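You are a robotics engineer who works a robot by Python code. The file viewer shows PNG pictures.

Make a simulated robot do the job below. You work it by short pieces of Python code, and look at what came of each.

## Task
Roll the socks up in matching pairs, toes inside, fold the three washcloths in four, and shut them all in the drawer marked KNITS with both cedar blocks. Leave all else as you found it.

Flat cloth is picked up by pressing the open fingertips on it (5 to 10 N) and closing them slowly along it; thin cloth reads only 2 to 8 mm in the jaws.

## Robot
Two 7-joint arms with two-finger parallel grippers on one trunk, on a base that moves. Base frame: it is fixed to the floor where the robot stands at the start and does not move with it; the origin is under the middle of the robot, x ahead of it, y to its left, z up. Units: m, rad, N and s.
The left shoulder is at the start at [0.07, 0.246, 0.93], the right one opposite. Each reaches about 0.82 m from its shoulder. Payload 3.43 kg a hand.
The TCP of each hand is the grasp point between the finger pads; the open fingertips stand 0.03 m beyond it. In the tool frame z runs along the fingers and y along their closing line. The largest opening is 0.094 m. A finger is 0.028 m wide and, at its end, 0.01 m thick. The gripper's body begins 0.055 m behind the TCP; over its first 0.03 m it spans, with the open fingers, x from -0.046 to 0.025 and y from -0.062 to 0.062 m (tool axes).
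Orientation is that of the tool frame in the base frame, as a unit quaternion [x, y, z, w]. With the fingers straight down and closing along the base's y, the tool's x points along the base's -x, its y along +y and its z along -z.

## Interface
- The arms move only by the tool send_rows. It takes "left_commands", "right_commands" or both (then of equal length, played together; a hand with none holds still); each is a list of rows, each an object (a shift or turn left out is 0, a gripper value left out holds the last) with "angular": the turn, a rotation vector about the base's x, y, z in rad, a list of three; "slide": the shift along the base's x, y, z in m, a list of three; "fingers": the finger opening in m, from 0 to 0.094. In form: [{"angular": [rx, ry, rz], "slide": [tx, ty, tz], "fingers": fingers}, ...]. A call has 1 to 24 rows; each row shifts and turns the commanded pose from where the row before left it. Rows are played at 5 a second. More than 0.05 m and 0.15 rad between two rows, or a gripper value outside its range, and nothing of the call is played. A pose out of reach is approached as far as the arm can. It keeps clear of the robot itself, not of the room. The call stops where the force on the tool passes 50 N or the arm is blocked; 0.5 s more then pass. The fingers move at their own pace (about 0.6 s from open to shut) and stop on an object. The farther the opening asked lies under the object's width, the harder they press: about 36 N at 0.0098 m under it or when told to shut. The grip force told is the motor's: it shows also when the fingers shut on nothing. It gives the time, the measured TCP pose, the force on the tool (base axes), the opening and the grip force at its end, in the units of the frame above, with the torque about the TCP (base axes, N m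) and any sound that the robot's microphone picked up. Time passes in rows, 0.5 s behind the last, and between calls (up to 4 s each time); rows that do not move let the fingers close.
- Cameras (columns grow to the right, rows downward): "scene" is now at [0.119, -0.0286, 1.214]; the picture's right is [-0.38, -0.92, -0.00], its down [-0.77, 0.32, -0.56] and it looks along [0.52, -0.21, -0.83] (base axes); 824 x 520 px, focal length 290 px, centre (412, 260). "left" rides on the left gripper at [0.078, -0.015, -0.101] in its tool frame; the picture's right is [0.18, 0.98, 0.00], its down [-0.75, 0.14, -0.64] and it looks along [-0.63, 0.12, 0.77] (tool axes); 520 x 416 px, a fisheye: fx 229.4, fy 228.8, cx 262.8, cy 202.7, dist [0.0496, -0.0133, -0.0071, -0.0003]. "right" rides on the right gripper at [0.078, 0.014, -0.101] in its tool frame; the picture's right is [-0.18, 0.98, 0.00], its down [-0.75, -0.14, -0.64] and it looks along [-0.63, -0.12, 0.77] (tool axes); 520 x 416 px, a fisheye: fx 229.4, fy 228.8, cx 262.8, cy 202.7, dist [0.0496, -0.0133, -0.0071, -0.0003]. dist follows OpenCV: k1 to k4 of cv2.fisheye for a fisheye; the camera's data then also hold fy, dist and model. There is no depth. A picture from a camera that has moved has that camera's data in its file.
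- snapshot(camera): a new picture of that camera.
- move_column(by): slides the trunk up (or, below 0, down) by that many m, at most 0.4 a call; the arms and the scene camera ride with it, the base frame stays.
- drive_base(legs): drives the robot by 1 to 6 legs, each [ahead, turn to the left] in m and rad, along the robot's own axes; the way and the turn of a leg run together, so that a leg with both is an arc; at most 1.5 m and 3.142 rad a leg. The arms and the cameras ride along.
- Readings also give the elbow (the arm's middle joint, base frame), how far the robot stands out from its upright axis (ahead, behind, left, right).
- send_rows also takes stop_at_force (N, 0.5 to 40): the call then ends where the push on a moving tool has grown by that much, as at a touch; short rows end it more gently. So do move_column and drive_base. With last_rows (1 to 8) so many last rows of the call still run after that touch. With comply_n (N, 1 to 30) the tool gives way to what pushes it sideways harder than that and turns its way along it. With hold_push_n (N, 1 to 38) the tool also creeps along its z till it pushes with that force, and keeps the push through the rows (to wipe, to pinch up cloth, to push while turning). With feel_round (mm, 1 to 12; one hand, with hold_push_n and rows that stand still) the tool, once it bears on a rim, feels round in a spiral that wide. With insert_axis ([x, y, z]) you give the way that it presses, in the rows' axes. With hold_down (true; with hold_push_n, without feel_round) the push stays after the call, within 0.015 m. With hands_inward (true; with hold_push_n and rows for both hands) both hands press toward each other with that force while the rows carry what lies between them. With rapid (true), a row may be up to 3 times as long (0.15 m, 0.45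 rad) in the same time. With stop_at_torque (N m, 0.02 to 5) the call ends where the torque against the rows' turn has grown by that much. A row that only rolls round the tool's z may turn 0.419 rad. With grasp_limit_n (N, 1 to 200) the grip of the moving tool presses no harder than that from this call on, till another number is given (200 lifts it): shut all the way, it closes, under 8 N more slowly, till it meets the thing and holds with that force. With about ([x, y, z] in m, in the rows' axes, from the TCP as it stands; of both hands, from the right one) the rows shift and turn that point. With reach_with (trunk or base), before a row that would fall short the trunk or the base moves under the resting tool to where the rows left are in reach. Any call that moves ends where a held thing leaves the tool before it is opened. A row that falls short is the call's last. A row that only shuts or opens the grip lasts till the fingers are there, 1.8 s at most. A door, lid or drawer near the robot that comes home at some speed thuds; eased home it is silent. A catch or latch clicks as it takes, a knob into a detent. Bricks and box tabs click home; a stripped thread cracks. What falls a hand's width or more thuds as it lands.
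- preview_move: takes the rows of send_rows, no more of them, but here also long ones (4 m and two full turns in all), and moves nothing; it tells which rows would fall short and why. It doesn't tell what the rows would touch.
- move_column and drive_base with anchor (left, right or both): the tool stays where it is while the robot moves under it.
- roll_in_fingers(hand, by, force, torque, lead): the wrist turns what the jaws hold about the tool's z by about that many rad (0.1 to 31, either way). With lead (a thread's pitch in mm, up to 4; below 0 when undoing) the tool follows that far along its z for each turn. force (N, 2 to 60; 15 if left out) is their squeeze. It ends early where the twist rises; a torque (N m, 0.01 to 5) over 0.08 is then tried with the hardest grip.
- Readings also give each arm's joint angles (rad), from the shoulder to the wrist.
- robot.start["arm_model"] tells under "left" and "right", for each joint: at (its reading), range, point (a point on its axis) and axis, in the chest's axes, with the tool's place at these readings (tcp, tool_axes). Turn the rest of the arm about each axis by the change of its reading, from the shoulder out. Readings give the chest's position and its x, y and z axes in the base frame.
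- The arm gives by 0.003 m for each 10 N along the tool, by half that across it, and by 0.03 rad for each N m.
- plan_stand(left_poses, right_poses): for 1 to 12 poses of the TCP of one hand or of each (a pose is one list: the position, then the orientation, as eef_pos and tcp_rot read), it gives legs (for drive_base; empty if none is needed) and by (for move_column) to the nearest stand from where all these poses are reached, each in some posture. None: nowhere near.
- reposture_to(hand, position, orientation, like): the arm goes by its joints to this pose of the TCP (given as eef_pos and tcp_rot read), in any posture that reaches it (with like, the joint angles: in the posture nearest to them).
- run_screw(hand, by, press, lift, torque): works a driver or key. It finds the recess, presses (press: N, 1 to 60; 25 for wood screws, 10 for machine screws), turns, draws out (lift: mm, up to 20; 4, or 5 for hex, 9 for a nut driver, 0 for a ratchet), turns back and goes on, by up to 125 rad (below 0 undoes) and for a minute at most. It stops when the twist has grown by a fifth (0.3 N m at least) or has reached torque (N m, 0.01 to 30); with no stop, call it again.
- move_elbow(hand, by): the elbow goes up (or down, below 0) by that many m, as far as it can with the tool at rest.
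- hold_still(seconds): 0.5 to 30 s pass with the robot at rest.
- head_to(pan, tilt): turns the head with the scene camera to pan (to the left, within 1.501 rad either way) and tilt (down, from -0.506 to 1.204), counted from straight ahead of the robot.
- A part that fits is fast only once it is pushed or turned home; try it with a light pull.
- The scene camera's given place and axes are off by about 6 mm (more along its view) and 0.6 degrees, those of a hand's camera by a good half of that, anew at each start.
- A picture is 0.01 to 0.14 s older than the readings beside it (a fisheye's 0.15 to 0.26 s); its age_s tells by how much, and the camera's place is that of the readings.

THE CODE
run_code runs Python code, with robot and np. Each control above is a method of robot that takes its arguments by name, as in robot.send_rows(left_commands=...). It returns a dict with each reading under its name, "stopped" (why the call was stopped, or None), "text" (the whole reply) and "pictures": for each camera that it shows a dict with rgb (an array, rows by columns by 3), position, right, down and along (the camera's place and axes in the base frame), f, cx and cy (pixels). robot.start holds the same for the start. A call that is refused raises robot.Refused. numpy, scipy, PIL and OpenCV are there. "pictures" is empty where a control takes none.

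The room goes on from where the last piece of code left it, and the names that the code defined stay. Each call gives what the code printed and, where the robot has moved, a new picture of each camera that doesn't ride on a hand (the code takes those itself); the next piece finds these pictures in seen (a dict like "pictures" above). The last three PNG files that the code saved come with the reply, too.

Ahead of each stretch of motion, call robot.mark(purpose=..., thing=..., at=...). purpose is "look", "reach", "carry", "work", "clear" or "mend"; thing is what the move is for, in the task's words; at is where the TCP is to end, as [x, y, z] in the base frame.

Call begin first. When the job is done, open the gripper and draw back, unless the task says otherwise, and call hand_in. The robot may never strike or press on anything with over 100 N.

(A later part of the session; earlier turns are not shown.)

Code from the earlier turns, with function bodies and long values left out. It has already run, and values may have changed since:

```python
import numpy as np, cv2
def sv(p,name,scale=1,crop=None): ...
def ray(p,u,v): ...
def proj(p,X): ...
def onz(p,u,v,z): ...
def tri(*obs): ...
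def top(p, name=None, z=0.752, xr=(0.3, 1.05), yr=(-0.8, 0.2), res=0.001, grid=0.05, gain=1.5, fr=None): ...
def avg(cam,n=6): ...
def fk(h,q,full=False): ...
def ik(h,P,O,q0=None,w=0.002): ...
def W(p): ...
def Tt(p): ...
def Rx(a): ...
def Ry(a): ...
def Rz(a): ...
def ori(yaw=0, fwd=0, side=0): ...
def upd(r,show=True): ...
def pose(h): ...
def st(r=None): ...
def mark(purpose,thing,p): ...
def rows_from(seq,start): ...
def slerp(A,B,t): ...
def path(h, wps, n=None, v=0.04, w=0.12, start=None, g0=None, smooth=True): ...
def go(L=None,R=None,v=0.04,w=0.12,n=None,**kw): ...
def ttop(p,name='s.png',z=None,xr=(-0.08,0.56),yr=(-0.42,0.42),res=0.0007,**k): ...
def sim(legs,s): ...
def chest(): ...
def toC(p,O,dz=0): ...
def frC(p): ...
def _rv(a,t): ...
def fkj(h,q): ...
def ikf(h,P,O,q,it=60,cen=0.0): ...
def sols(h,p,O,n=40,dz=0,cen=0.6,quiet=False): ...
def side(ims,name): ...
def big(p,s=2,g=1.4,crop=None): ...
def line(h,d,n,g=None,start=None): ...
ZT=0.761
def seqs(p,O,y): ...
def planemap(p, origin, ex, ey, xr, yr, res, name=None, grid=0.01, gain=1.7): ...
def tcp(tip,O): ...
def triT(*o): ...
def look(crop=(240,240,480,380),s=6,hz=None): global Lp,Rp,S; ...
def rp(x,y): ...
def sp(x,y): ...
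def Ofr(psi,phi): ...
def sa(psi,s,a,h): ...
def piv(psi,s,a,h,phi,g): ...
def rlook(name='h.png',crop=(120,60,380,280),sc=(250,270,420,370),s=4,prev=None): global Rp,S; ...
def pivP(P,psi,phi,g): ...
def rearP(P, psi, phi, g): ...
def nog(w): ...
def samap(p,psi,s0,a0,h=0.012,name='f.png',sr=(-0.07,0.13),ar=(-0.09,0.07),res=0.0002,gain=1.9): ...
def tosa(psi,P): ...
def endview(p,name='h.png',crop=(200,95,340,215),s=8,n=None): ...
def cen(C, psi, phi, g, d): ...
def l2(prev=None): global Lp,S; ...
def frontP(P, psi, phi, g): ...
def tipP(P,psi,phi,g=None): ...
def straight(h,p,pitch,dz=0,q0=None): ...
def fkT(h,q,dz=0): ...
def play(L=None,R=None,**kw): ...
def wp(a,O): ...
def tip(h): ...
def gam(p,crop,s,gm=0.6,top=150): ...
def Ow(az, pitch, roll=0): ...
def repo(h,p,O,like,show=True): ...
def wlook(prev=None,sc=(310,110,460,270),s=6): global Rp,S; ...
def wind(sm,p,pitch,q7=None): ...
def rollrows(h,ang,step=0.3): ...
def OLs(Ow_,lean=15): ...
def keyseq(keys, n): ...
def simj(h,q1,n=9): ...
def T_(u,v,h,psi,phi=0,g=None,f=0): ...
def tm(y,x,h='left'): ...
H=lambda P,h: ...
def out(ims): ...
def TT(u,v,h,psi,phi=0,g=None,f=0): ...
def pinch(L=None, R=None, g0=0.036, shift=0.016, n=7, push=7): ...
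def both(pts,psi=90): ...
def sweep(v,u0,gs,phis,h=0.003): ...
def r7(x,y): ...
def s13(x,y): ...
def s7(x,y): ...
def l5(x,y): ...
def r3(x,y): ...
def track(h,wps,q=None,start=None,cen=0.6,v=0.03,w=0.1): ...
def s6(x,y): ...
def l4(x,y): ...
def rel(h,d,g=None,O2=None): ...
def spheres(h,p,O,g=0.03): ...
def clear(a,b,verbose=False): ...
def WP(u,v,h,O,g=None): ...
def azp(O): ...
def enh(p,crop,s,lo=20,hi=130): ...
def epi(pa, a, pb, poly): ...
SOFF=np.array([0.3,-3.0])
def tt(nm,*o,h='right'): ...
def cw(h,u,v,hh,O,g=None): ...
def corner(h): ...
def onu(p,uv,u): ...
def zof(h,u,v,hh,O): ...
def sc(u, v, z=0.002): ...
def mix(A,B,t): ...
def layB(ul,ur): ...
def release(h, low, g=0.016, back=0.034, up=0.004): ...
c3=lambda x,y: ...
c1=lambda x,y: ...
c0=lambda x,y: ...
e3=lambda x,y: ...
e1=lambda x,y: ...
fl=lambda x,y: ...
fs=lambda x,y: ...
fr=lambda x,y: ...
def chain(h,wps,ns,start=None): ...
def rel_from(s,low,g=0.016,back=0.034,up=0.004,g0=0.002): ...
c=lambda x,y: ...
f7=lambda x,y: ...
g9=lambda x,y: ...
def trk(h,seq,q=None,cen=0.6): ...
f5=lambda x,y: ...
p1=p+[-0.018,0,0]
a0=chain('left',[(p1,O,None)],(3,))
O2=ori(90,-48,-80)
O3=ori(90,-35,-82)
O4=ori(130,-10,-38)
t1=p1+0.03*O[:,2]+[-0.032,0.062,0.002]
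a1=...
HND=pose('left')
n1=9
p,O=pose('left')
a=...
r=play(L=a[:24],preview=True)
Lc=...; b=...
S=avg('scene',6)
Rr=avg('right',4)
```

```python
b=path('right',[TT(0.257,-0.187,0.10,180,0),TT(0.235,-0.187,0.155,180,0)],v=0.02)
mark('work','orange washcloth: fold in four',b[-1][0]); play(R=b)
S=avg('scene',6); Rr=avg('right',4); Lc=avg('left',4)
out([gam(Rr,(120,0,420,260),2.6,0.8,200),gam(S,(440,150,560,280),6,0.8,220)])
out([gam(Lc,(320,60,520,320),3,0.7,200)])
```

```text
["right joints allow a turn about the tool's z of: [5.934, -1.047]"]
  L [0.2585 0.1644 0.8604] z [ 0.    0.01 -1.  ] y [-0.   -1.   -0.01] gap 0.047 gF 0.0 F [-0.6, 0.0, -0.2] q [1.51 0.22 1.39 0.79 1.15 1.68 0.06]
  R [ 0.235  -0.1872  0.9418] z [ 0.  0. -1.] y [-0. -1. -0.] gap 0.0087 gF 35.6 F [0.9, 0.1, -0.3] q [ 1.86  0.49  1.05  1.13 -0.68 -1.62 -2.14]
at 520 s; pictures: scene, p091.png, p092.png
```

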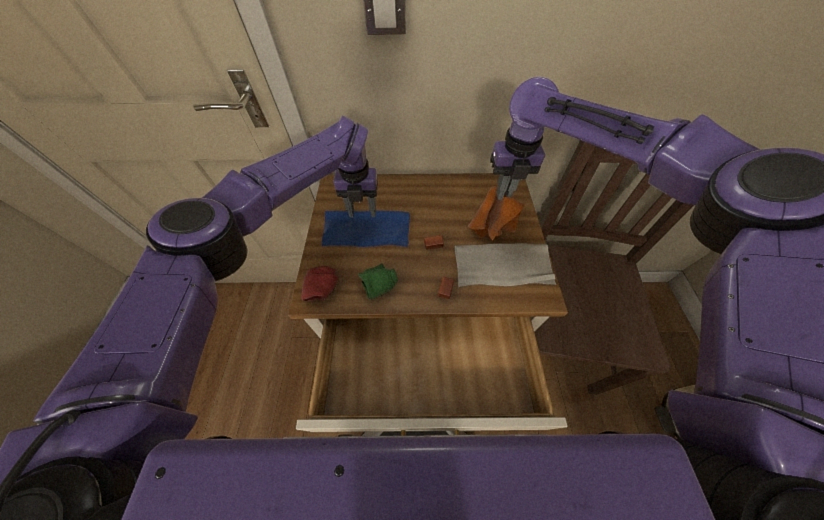

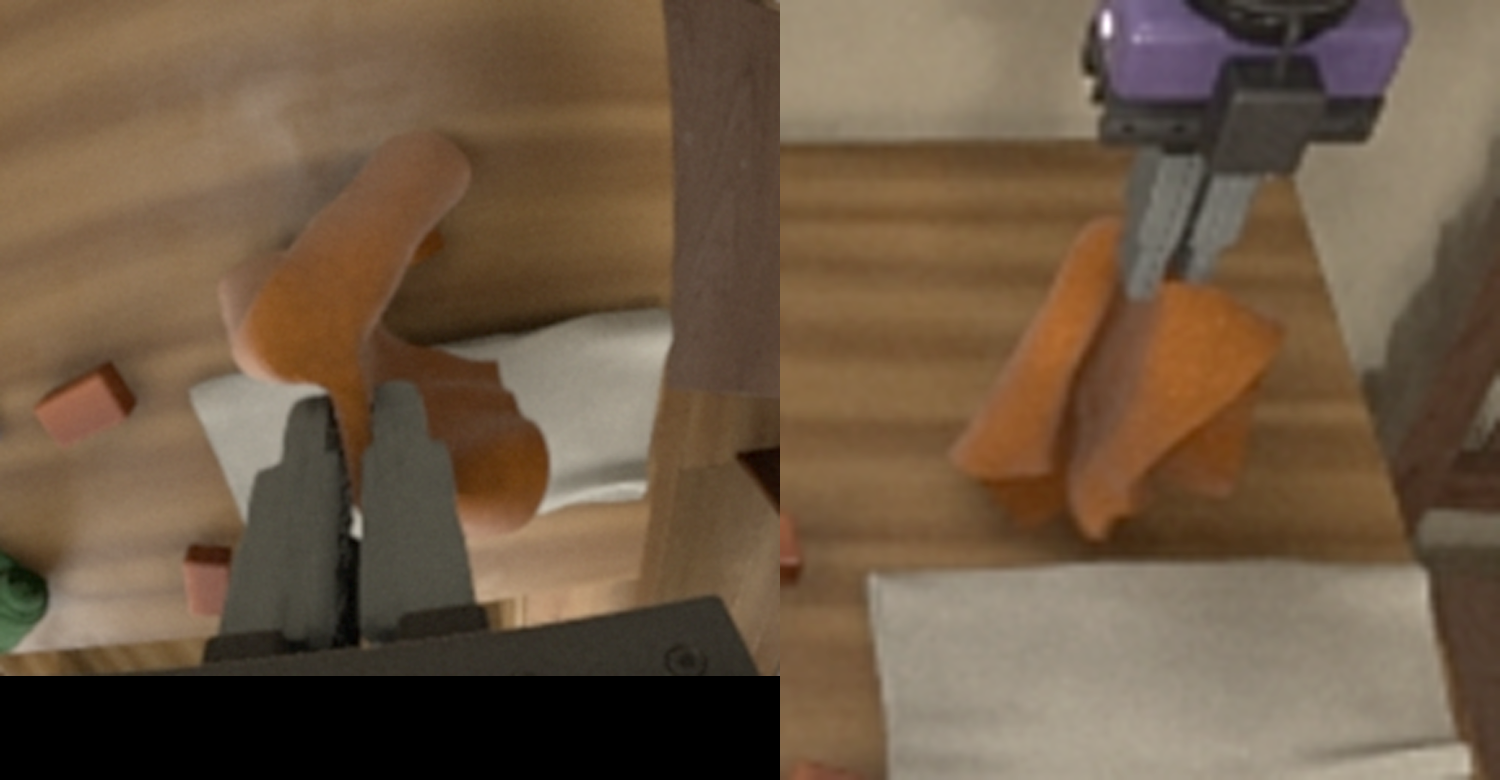

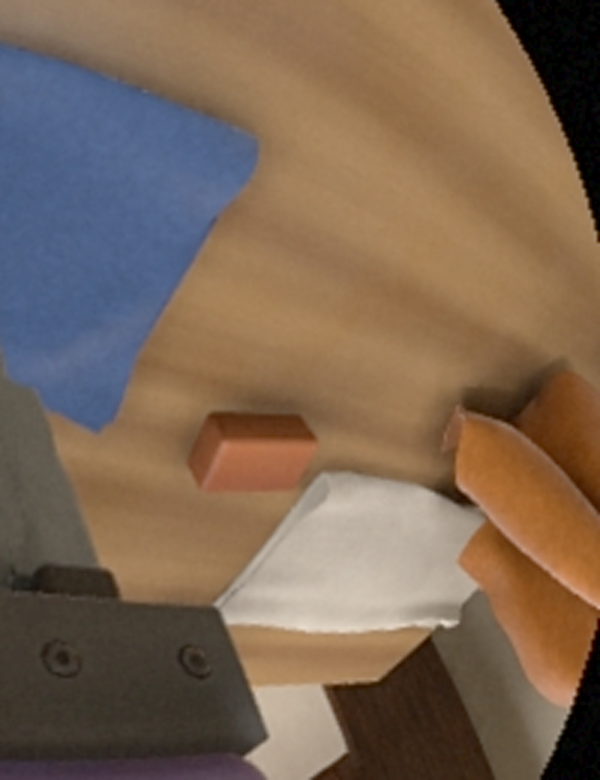

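```python
ZF=0.635
def DP(u,v,h,yaw,side=0,g=None,f=0): return TT(u,v,h+ZF-ZT,yaw,side,g,f)
w1=[TT(0.15,-0.16,0.19,180,0),TT(-0.08,0.02,0.185,180,0),DP(-0.118,0.13,0.22,180),DP(-0.12,0.13,0.16,180)]
b1=path('right',w1,v=0.04)
w2=[DP(-0.122,0.085,0.112,180,-6),DP(-0.125,0.0,0.065,180,-20),DP(-0.127,-0.075,0.03,180,-32),DP(-0.127,-0.135,0.018,180,-38)]
b2=path('right',w2,v=0.026,start=b1[-1][:2])
print(len(b1),len(b2)); e,mm,dq,q,els=trk('right',b1+b2); print(e,mm,dq,q.round(2)); print(els.round(2)[::3])
sq=b1+b2; idx=np.unique(np.r_[np.linspace(0,len(sq)-1,24).round()].astype(int)); play(R=[sq[i] for i in idx],preview=True)
clear([pose('left')+(0.047,)]*len(sq),sq)
```

```text
16 14
5.6220455054933765e-08 0.2655390319333968 0.36594805950449016 [ 1.17  1.26  0.93  2.1  -1.43 -0.35 -2.6 ]
[[-0.07 -0.34  1.2 ]
 [-0.11 -0.38  1.23]
 [-0.1  -0.36  1.24]
 [-0.08 -0.31  1.26]
 [-0.05 -0.21  1.22]
 [-0.04 -0.18  1.11]
 [-0.04 -0.24  1.06]
 [-0.08 -0.34  1.04]
 [-0.15 -0.43  1.04]
 [-0.21 -0.47  1.06]]
every row is in reach
min gap 0.095  ik err 0.0000  low L 0.141 R -0.081  umax 0.372 [1.59 0.2  1.21 0.79 1.35 1.6  0.08] [ 1.11  1.27  0.99  2.1  -1.44 -0.37 -2.6 ]
at 520 s; pictures: scene
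```

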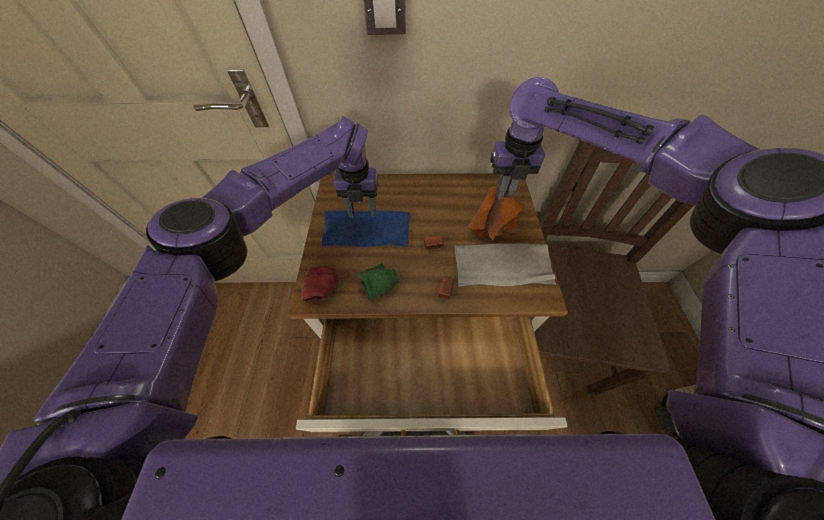

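```python
mark('carry','orange washcloth',b2[-1][0]); play(R=b1+b2[:11])
S=avg('scene',8); Rr=avg('right',4)
out([gam(Rr,(20,0,440,300),2.4,0.7,180),gam(S,(330,300,530,430),4.5,0.75,200)])
```

```text
["right joints allow a turn about the tool's z of: [4.887, -2.094]"]
  L [0.2586 0.1648 0.8602] z [ 0.    0.01 -1.  ] y [-0.   -1.   -0.01] gap 0.047 gF 0.0 F [-0.2, -0.9, 0.9] q [1.51 0.22 1.39 0.79 1.15 1.68 0.06]
  R [-0.1279 -0.0916  0.6903] z [-0.    0.53 -0.85] y [-0.   -0.85 -0.53] gap 0.0087 gF 36.2 F [0.1, 0.6, -0.7] q [ 1.57  0.82  0.52  2.19 -2.6  -0.28 -1.09]
at 527 s; pictures: scene, p093.png
```

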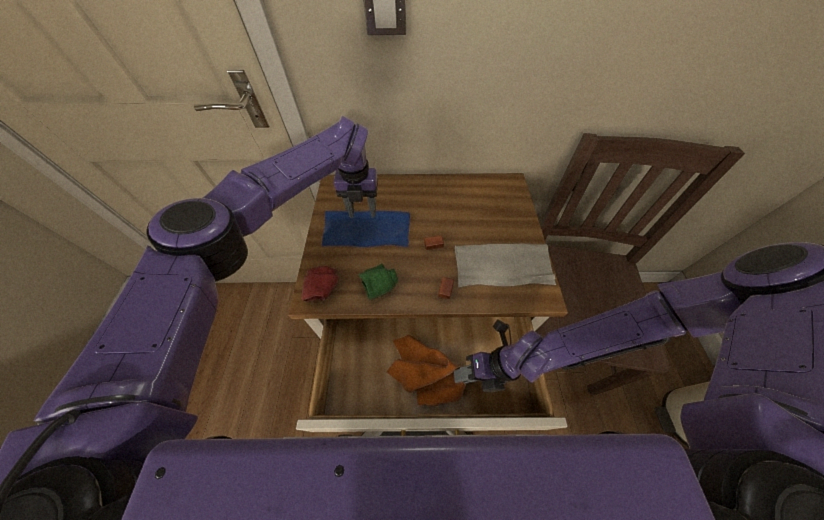

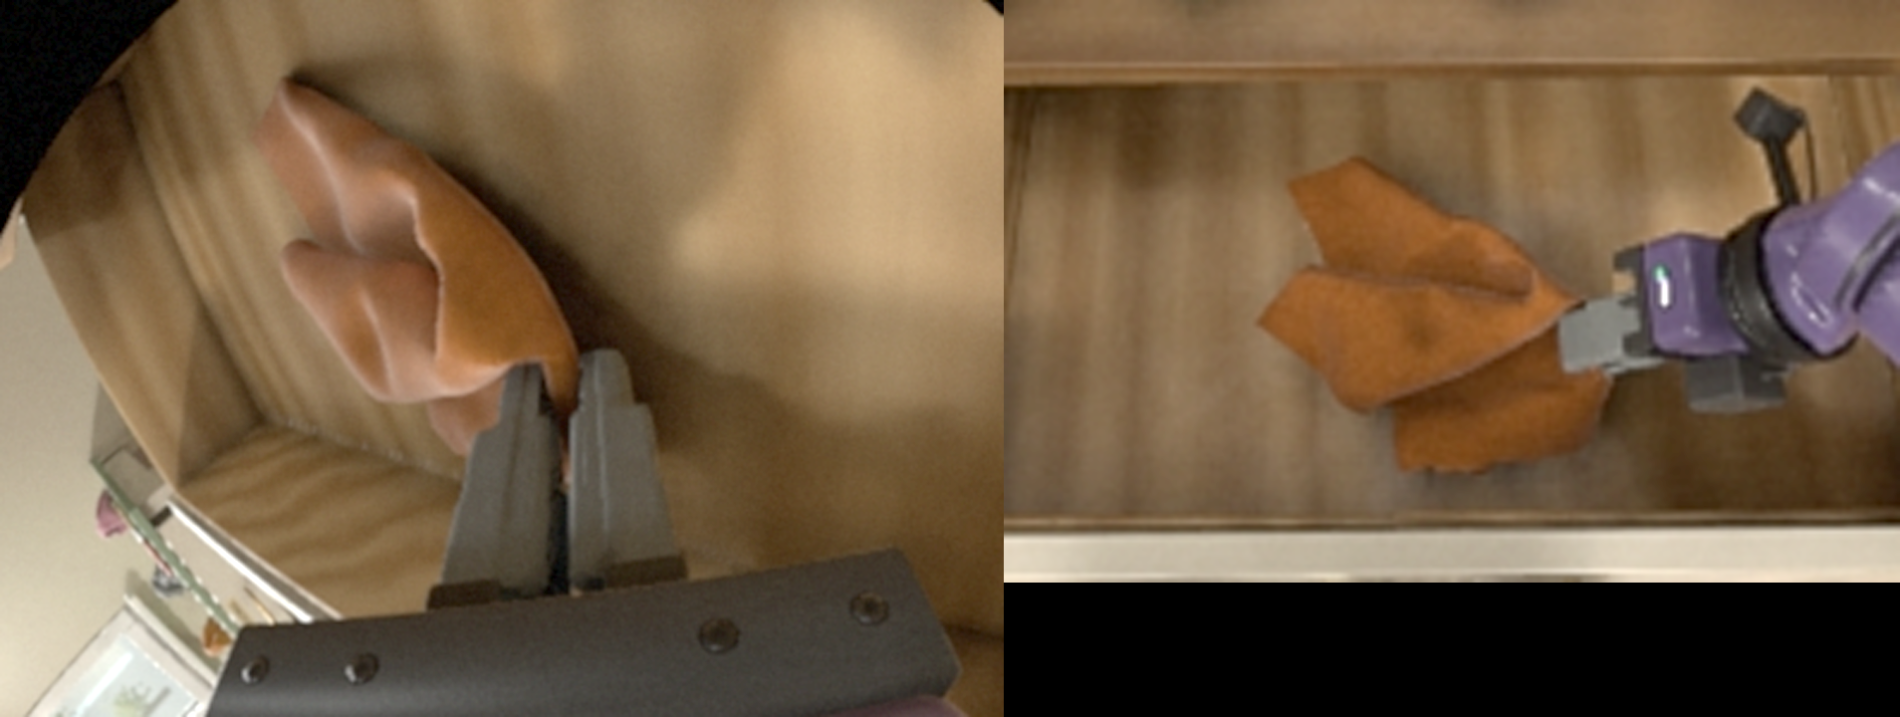

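```python
wr=[DP(-0.122,-0.03,0.13,180,-12),DP(-0.10,-0.03,0.29,180,0),TT(0.15,-0.05,0.385,150,0)]
wl=[TT(0.22,0.17,0.15,150,0,0.046,f=-20),WP(0.075,0.075,0.23,Ow(-52,-8),0.045)]
b=path('right',wr,v=0.036); a=path('left',wl,n=len(b)); b=path('right',wr,n=len(a)); print(len(a),len(b)); clear(a,b,True); r=play(L=a,R=b,preview=True)
```

```text
19 19
[[ 0.36   0.478  0.     0.148 -0.041  0.365]
 [ 0.327  0.46   0.     0.161 -0.004  0.351]
 [ 0.294  0.442  0.     0.174  0.032  0.335]
 [ 0.263  0.424  0.     0.186  0.068  0.319]
 [ 0.245  0.409  0.     0.199  0.104  0.302]
 [ 0.23   0.395  0.     0.211  0.14   0.285]
 [ 0.209  0.373  0.     0.211  0.175  0.261]
 [ 0.192  0.353  0.     0.209  0.211  0.237]
 [ 0.181  0.33   0.     0.206  0.243  0.215]
 [ 0.157  0.298  0.     0.203  0.265  0.204]
 [ 0.14   0.267  0.     0.199  0.288  0.193]
 [ 0.135  0.24   0.     0.195  0.31   0.182]
 [ 0.139  0.217  0.     0.191  0.333  0.171]
 [ 0.137  0.2    0.     0.187  0.355  0.159]
 [ 0.134  0.191  0.     0.182  0.378  0.165]
 [ 0.141  0.191  0.     0.177  0.401  0.188]
 [ 0.159  0.2    0.     0.173  0.423  0.211]
 [ 0.184  0.217  0.     0.158  0.446  0.234]
 [ 0.198  0.228  0.     0.149  0.457  0.245]]
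min gap 0.134  ik err 0.0000  low L 0.148 R -0.041  umax 0.365 [ 0.9   1.16  1.68  2.29 -1.58  0.5   2.37] [ 2.29  0.27  1.14  1.16 -0.16 -2.08 -1.14]
every row is in reach
at 527 s; pictures: scene
```

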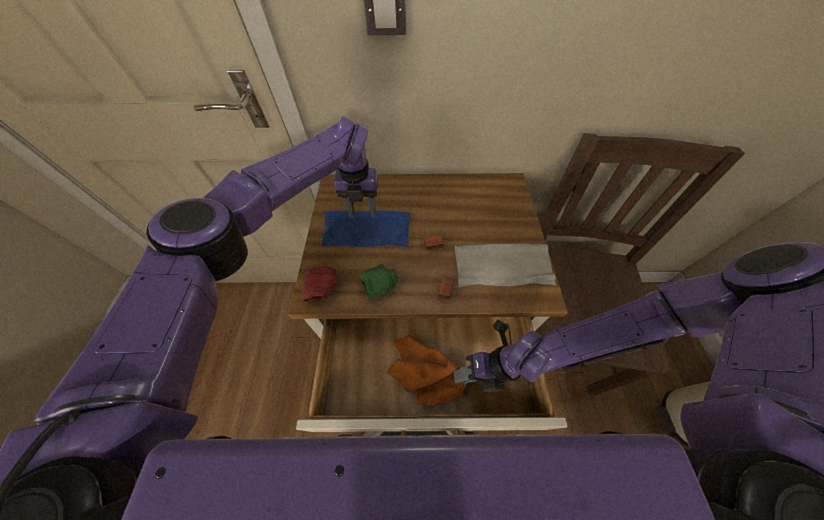

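```python
wr=[DP(-0.122,-0.03,0.13,180,-12),DP(-0.10,-0.04,0.27,165,0),TT(0.06,-0.07,0.30,85,0),TT(0.17,-0.05,0.385,0,0,None,f=15)]
wl=[TT(0.22,0.19,0.15,150,0,0.046,f=-20),WP(0.085,0.085,0.235,Ow(-52,-6),0.045)]
b=path('right',wr,v=0.04,w=0.14); a=path('left',wl,n=len(b)); b=path('right',wr,n=len(a),v=0.04,w=0.14); print(len(a),len(b)); clear(a,b)
idx=np.unique(np.r_[np.linspace(0,len(a)-1,24).round()].astype(int)); r=play(L=[a[i] for i in idx],R=[b[i] for i in idx],preview=True)
if 'every row is in reach' in r['text']:
    mark('mend','orange washcloth: hang it to straighten it',b[-1][0]); play(L=a,R=b)
    for _ in range(8): robot.snapshot(camera='scene')
    S=avg('scene',6); Lc=avg('left',6); Rr=avg('right',6)
    out([gam(S,(400,100,520,240),6,0.75,200),gam(Lc,(150,0,400,260),3.4,0.75,200)])
    out([gam(Rr,(140,0,400,260),3.5,0.75,200)])
```

```text
29 29
min gap 0.174  ik err 0.0000  low L 0.145 R -0.038  umax 0.368 [ 0.96  1.2   1.67  2.28 -1.53  0.44  2.41] [ 2.27  0.4   1.26  1.38 -0.56 -1.85  1.5 ]
every row is in reach
["left joints allow a turn about the tool's z of: [6.283, -4.887]", "right joints allow a turn about the tool's z of: [1.222, -5.236]"]
  L [0.0661 0.1088 0.9931] z [ 0.61 -0.79  0.1 ] y [-0.79 -0.61  0.  ] gap 0.047 gF 0.1 F [-1.4, 0.4, -1.0] q [ 0.17  0.98  2.52  2.29 -0.24  0.    1.11]
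  R [ 0.1638 -0.0494  1.1751] z [ 0.26 -0.   -0.97] y [-0.01  1.   -0.  ] gap 0.0023 gF 15.5 F [-0.4, 0.4, -0.3] q [ 2.79 -0.12  0.34  1.37  0.27 -1.36  0.77]
at 536 s; pictures: scene, p094.png, p095.png
```

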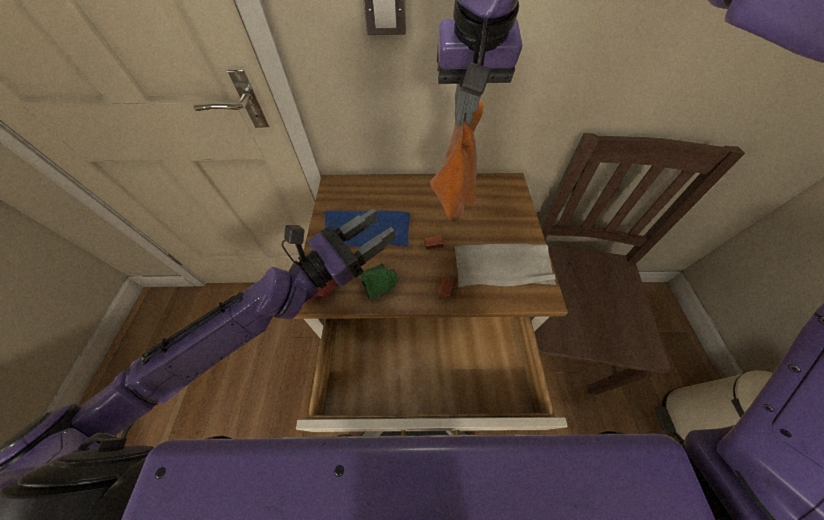

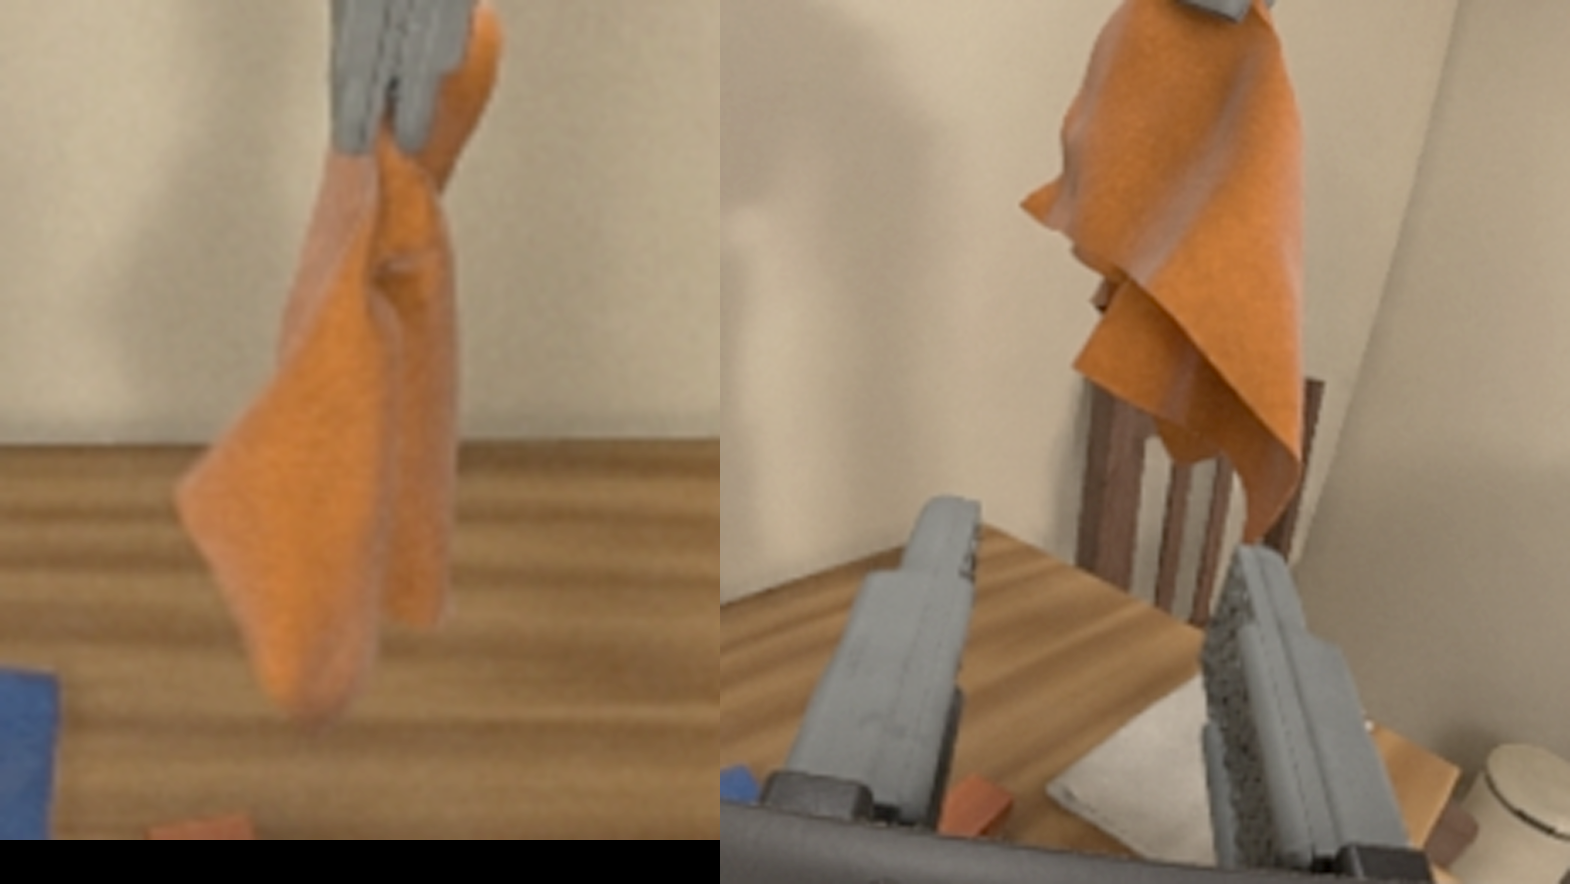

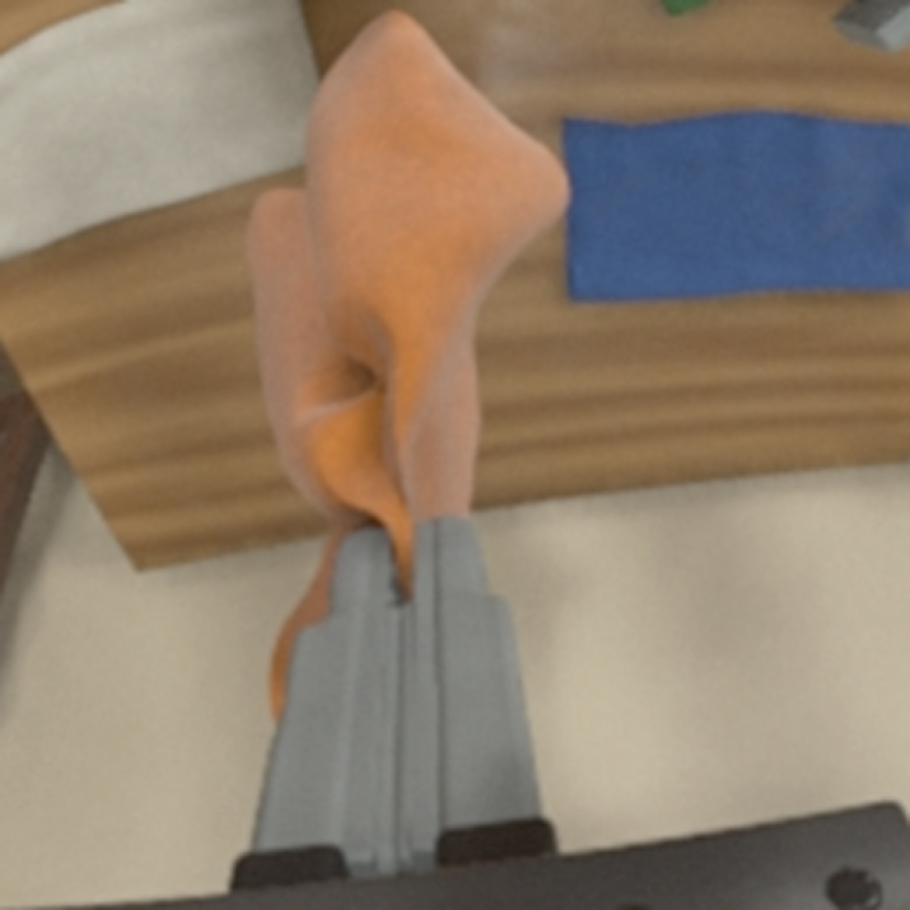

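```python
r=robot.snapshot(camera='scene'); print({k:v for k,v in r.items() if 'grip' in k or 'gap' in k})
S=avg('scene',10); Lc=avg('left',8); Rr=avg('right',4)
out([enh(S,(415,90,505,235),6.3,20,190),enh(Lc,(225,0,335,175),5.2,20,190),enh(Rr,(190,0,320,190),4,20,210)])
```

```text
{}
at 536 s; pictures: p096.png
```

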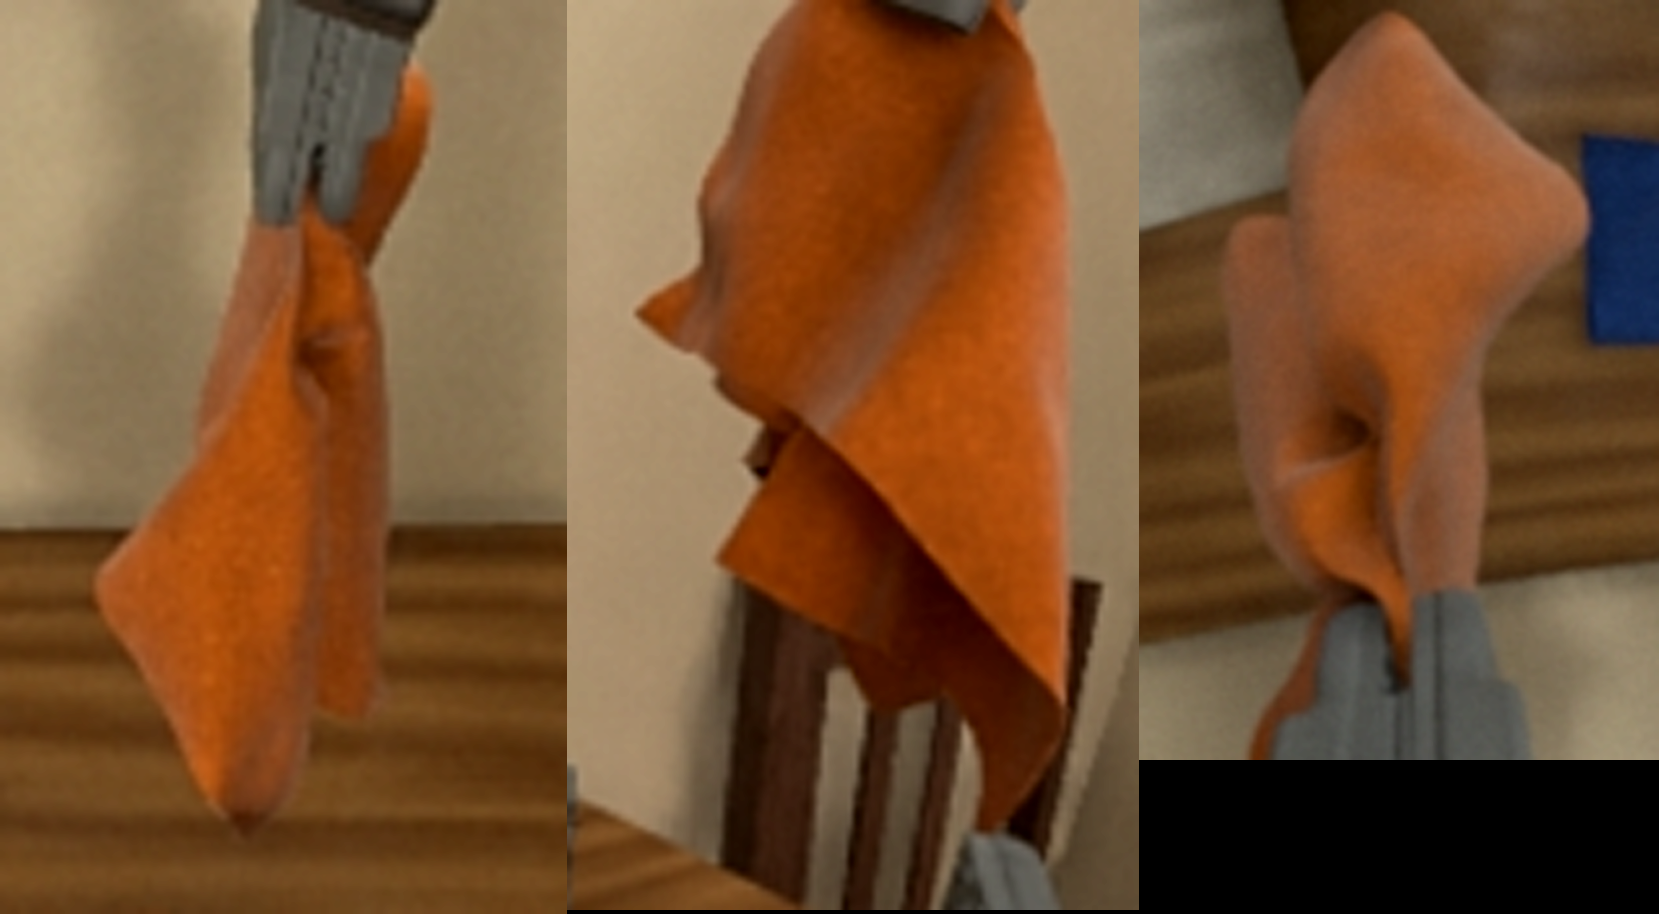

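```python
fs=lambda x,y:(415+x/6.3-.5+SOFF[0],90+y/6.3-.5+SOFF[1]); fl=lambda x,y:(225+(x-567)/5.2-.5,y/5.2-.5); fr=lambda x,y:(190+(x-1139)/4-.5,y/4-.5)
G=tip('right')
tt('lowest',(S,*fs(243,835)),(Lc,*fl(980,835)),(Rr,*fr(1393,12)))
tt('lowest SL',(S,*fs(243,835)),(Lc,*fl(980,835)))
tt('left flute',(S,*fs(95,590)),(Lc,*fl(1062,700)))
tt('left flute b',(S,*fs(95,590)),(Rr,*fr(1590,215)))
tt('left flute c',(Lc,*fl(1062,700)),(Rr,*fr(1590,215)))
tt('left flute d',(Lc,*fl(940,540)),(Rr,*fr(1590,215)))
tt('right low',(S,*fs(365,720)),(Lc,*fl(885,712)))
tt('right low b',(S,*fs(365,720)),(Rr,*fr(1245,218)))
print(proj(Lc,W(triT((S,*fs(95,590)),(Rr,*fr(1590,215)))[0])),fl(1062,700))
for q in [(637,313),(717,560),(745,460)]:
    o,d=ray(Lc,*fl(*q)); print(q,[ (Tt(o+d*t).round(3),round(np.linalg.norm(Tt(o+d*t)-G),3)) for t in (0.27,0.31,0.35,0.39)])
```

```text
lowest [ 0.1012 -0.0409  0.9672] [0.0091, 0.0068, 0.0093] dist 0.192 tool [0.114 0.009 0.155]
lowest SL [ 0.1123 -0.0498  0.9601] [0.0022, 0.0022] dist 0.195 tool [0.105 0.    0.164]
left flute [1.0390e-01 8.0000e-04 1.0318e+00] [0.0304, 0.0304] dist 0.142 tool [0.095 0.051 0.093]
left flute b [ 1.3860e-01 -3.0000e-04  1.0407e+00] [0.0015, 0.0015] dist 0.121 tool [0.059 0.05  0.093]
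left flute c [ 0.1153 -0.0066  1.0168] [0.0302, 0.0302] dist 0.147 tool [0.088 0.044 0.11 ]
left flute d [ 0.1296 -0.0055  1.0329] [0.0114, 0.0114] dist 0.128 tool [0.07  0.044 0.098]
right low [ 0.1653 -0.0943  0.963 ] [0.0017, 0.0017] dist 0.189 tool [ 0.054 -0.044  0.175]
right low b [ 0.1396 -0.0881  0.9871] [0.0008, 0.0008] dist 0.167 tool [ 0.072 -0.038  0.145]
[278.41540607  87.29921896] (319.6923076923077, 134.1153846153846)
(637, 313) [(array([0.194, 0.004, 1.061]), np.float64(0.103)), (array([ 0.221, -0.025,  1.061]), np.float64(0.101)), (array([ 0.248, -0.055,  1.062]), np.float64(0.114)), (array([ 0.275, -0.084,  1.062]), np.float64(0.138))]
(717, 560) [(array([ 0.171, -0.009,  1.011]), np.float64(0.141)), (array([ 0.195, -0.04 ,  1.003]), np.float64(0.145)), (array([ 0.218, -0.071,  0.996]), np.float64(0.159)), (array([ 0.242, -0.103,  0.989]), np.float64(0.18))]
(745, 460) [(array([ 0.171, -0.012,  1.033]), np.float64(0.119)), (array([ 0.195, -0.044,  1.029]), np.float64(0.119)), (array([ 0.219, -0.076,  1.025]), np.float64(0.132)), (array([ 0.242, -0.108,  1.022]), np.float64(0.155))]
at 536 s; pictures: none, as the robot has not moved
```

```python
import dis
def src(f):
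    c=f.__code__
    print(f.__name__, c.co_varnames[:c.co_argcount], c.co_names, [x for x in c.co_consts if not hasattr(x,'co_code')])
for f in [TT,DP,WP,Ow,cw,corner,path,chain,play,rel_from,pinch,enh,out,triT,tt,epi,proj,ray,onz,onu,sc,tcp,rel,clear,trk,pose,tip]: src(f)
G={c:avg(c,6) for c in ['scene','left','right']}
from PIL import Image
Image.fromarray(np.clip(G['scene']['rgb'],0,255).astype(np.uint8)).resize((1648,1040),Image.LANCZOS).save('a.png')
im=Image.new('RGB',(2080,832))
for i,c in enumerate(['left','right']):
    im.paste(Image.fromarray(np.clip(G[c]['rgb'].astype(float)*1.4,0,255).astype(np.uint8)).resize((1040,832),Image.LANCZOS),(1040*i,0))
im.resize((1900,760)).save('b.png')
print(pose('left'),pose('right'))
```

```text
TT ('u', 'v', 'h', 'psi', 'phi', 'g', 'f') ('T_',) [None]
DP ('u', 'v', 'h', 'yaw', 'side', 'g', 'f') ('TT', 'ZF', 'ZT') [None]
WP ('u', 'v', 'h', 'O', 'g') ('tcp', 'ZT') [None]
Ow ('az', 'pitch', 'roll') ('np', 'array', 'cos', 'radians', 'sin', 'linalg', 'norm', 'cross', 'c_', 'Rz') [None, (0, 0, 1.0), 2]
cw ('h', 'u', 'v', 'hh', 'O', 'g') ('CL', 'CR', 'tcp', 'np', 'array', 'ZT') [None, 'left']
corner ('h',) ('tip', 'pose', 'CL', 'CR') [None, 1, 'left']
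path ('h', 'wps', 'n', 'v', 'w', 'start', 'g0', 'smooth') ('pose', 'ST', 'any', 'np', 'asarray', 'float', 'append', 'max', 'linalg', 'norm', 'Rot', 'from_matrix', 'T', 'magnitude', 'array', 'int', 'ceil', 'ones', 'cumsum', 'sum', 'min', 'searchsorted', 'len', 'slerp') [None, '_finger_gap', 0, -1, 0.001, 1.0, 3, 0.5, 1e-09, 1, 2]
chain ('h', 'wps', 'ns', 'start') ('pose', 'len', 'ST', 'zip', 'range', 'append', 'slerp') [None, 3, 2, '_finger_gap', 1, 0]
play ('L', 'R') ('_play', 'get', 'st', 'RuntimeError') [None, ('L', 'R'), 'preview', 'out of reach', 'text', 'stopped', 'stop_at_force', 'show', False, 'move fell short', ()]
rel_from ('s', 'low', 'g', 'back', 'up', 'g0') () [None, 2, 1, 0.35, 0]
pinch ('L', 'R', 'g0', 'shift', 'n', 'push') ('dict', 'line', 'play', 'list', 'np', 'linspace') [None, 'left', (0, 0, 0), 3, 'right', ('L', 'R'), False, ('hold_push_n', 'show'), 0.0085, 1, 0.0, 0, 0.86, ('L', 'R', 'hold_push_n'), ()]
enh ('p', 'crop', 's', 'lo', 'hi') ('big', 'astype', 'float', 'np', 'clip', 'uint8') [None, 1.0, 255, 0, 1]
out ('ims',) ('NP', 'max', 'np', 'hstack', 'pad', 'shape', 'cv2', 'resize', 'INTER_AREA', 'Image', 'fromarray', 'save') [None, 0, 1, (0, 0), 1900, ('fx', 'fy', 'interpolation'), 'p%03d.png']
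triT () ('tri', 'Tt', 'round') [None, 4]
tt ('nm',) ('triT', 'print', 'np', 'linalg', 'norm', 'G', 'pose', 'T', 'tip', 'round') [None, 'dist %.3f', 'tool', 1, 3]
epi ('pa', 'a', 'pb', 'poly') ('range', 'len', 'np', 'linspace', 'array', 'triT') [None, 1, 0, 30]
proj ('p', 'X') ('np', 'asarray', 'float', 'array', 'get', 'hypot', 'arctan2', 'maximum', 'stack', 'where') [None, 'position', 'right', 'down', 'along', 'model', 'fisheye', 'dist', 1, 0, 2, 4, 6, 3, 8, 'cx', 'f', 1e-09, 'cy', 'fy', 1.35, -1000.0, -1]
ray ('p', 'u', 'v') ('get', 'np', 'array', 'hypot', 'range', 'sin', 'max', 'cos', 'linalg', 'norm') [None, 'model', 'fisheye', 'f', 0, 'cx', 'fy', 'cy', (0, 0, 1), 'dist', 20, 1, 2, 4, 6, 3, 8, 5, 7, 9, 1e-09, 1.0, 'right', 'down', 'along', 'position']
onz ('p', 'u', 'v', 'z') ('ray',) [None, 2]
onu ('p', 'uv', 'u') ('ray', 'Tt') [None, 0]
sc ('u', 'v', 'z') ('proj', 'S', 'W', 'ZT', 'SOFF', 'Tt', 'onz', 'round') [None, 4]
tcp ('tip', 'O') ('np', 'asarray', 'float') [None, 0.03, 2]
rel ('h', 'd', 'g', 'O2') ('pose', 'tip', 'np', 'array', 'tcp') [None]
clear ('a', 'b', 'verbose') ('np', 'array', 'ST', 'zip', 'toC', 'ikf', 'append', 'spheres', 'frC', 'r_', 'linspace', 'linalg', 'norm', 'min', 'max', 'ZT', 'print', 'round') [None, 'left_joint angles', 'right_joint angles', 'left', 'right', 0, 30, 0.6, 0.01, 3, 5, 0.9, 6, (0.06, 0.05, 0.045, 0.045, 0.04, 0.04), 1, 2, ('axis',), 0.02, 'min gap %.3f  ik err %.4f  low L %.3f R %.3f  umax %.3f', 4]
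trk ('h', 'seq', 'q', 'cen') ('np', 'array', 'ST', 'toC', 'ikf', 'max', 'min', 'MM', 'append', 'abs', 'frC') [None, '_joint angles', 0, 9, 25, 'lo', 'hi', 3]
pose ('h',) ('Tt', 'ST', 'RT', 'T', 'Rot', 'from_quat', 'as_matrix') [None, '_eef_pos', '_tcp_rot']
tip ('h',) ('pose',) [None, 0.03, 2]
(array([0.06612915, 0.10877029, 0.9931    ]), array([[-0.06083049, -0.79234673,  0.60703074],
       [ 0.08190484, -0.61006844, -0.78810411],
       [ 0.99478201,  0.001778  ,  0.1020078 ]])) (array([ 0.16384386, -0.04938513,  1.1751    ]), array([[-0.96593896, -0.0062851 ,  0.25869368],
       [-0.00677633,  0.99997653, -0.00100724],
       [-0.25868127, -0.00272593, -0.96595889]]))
at 536 s; pictures: a.png, b.png
```

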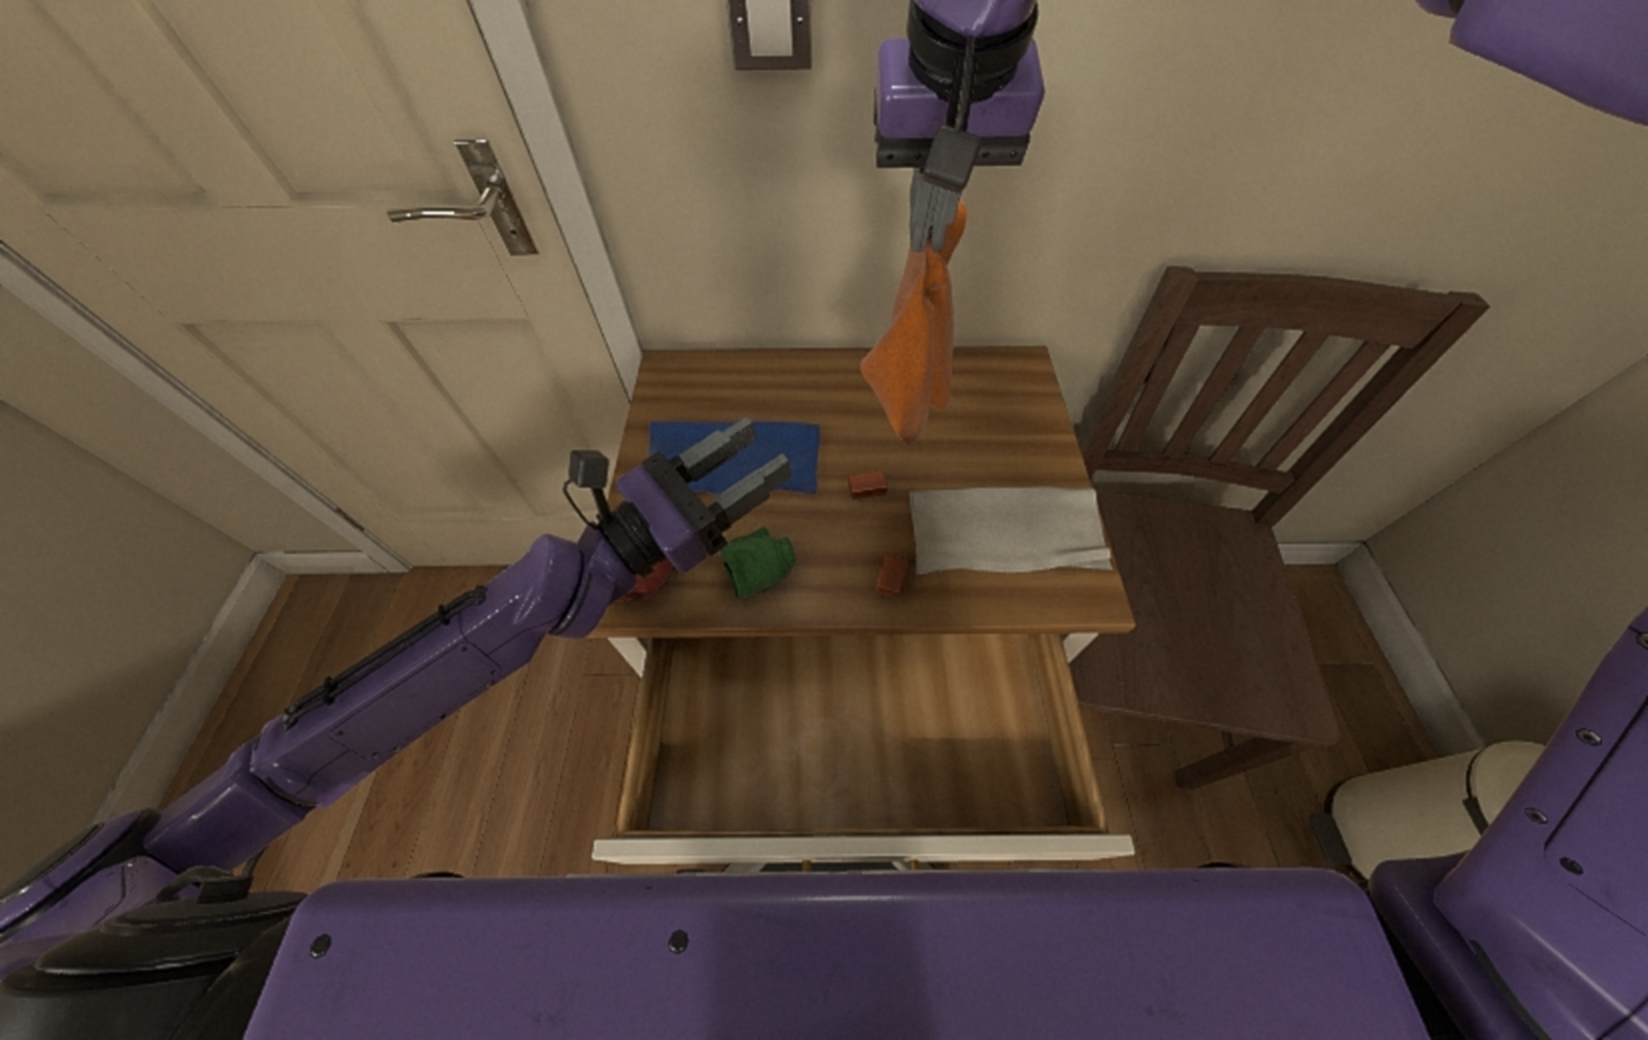

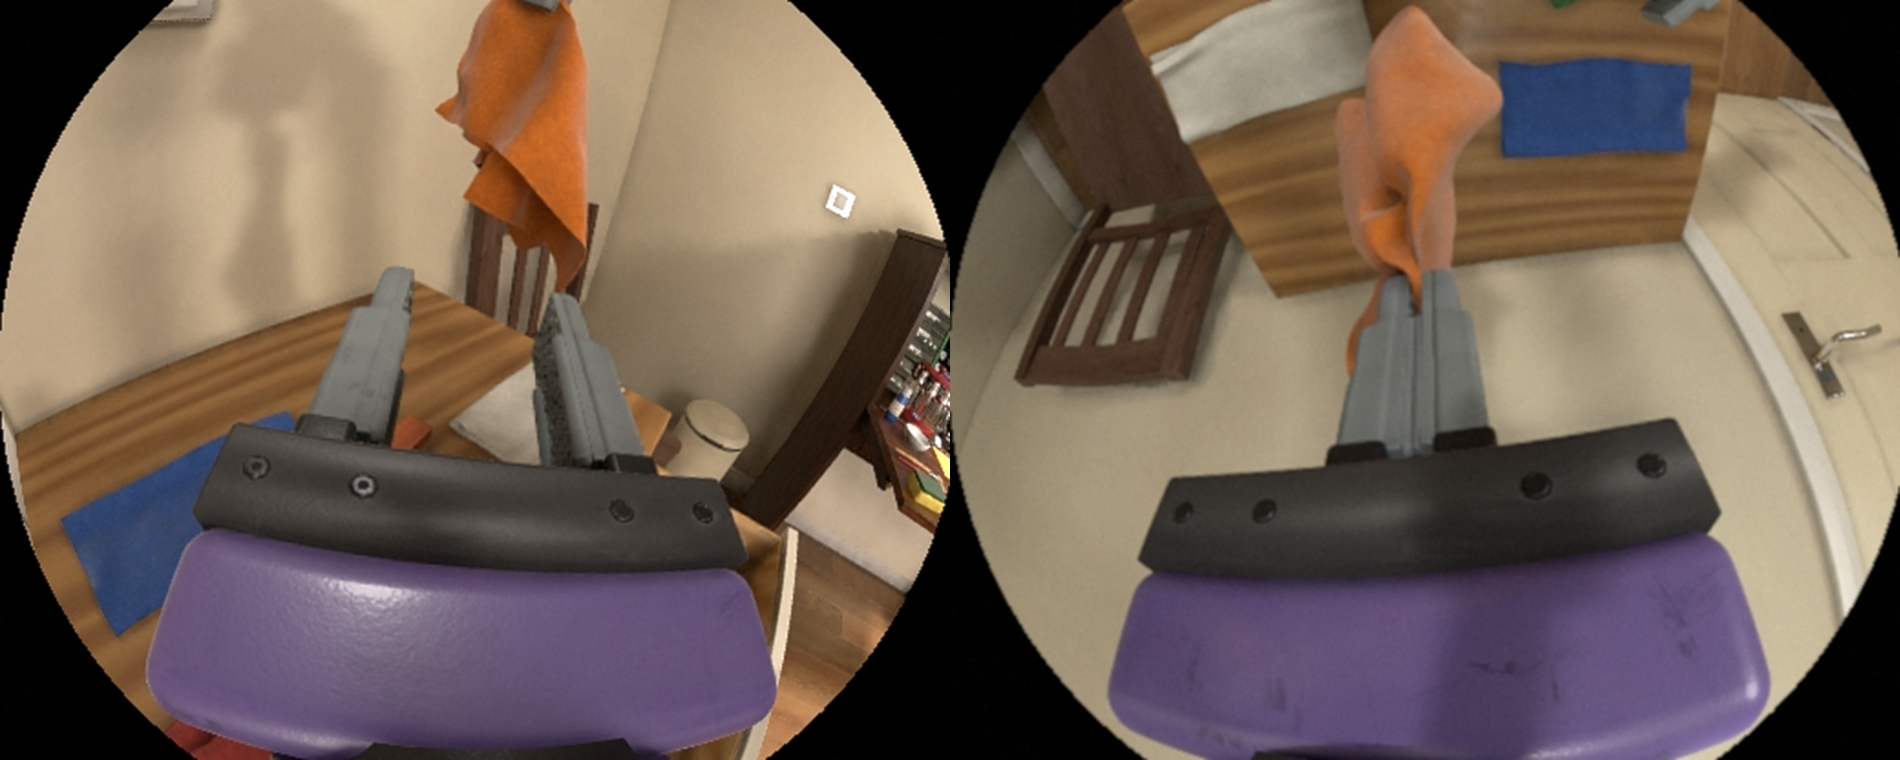

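```python
G={c:avg(c,10) for c in ['scene','left','right']}
def z(p,crop,s,gm=0.8,top=170):
    x0,y0,x1,y1=crop
    a=np.clip(p['rgb'].astype(float)[y0:y1,x0:x1]/top,0,1)**gm*255
    import cv2
    a=cv2.resize(a.astype(np.uint8),None,fx=s,fy=s,interpolation=cv2.INTER_CUBIC)
    for x in range((x0//10+1)*10,x1,10):
        cv2.line(a,(int((x-x0+.5)*s),0),(int((x-x0+.5)*s),8),(255,255,255),1)
        if x%20==0: cv2.putText(a,str(x),(int((x-x0+.5)*s)-12,20),0,0.4,(255,255,255),1)
    for y in range((y0//10+1)*10,y1,10):
        cv2.line(a,(0,int((y-y0+.5)*s)),(8,int((y-y0+.5)*s)),(255,255,255),1)
        if y%20==0: cv2.putText(a,str(y),(10,int((y-y0+.5)*s)+4),0,0.4,(255,255,255),1)
    return a
zz=z
out([zz(G['left'],(225,0,345,170),6),zz(G['scene'],(420,90,500,230),7,top=130),zz(G['right'],(200,0,320,220),4.5)])
```

```text
at 536 s; pictures: p097.png
```

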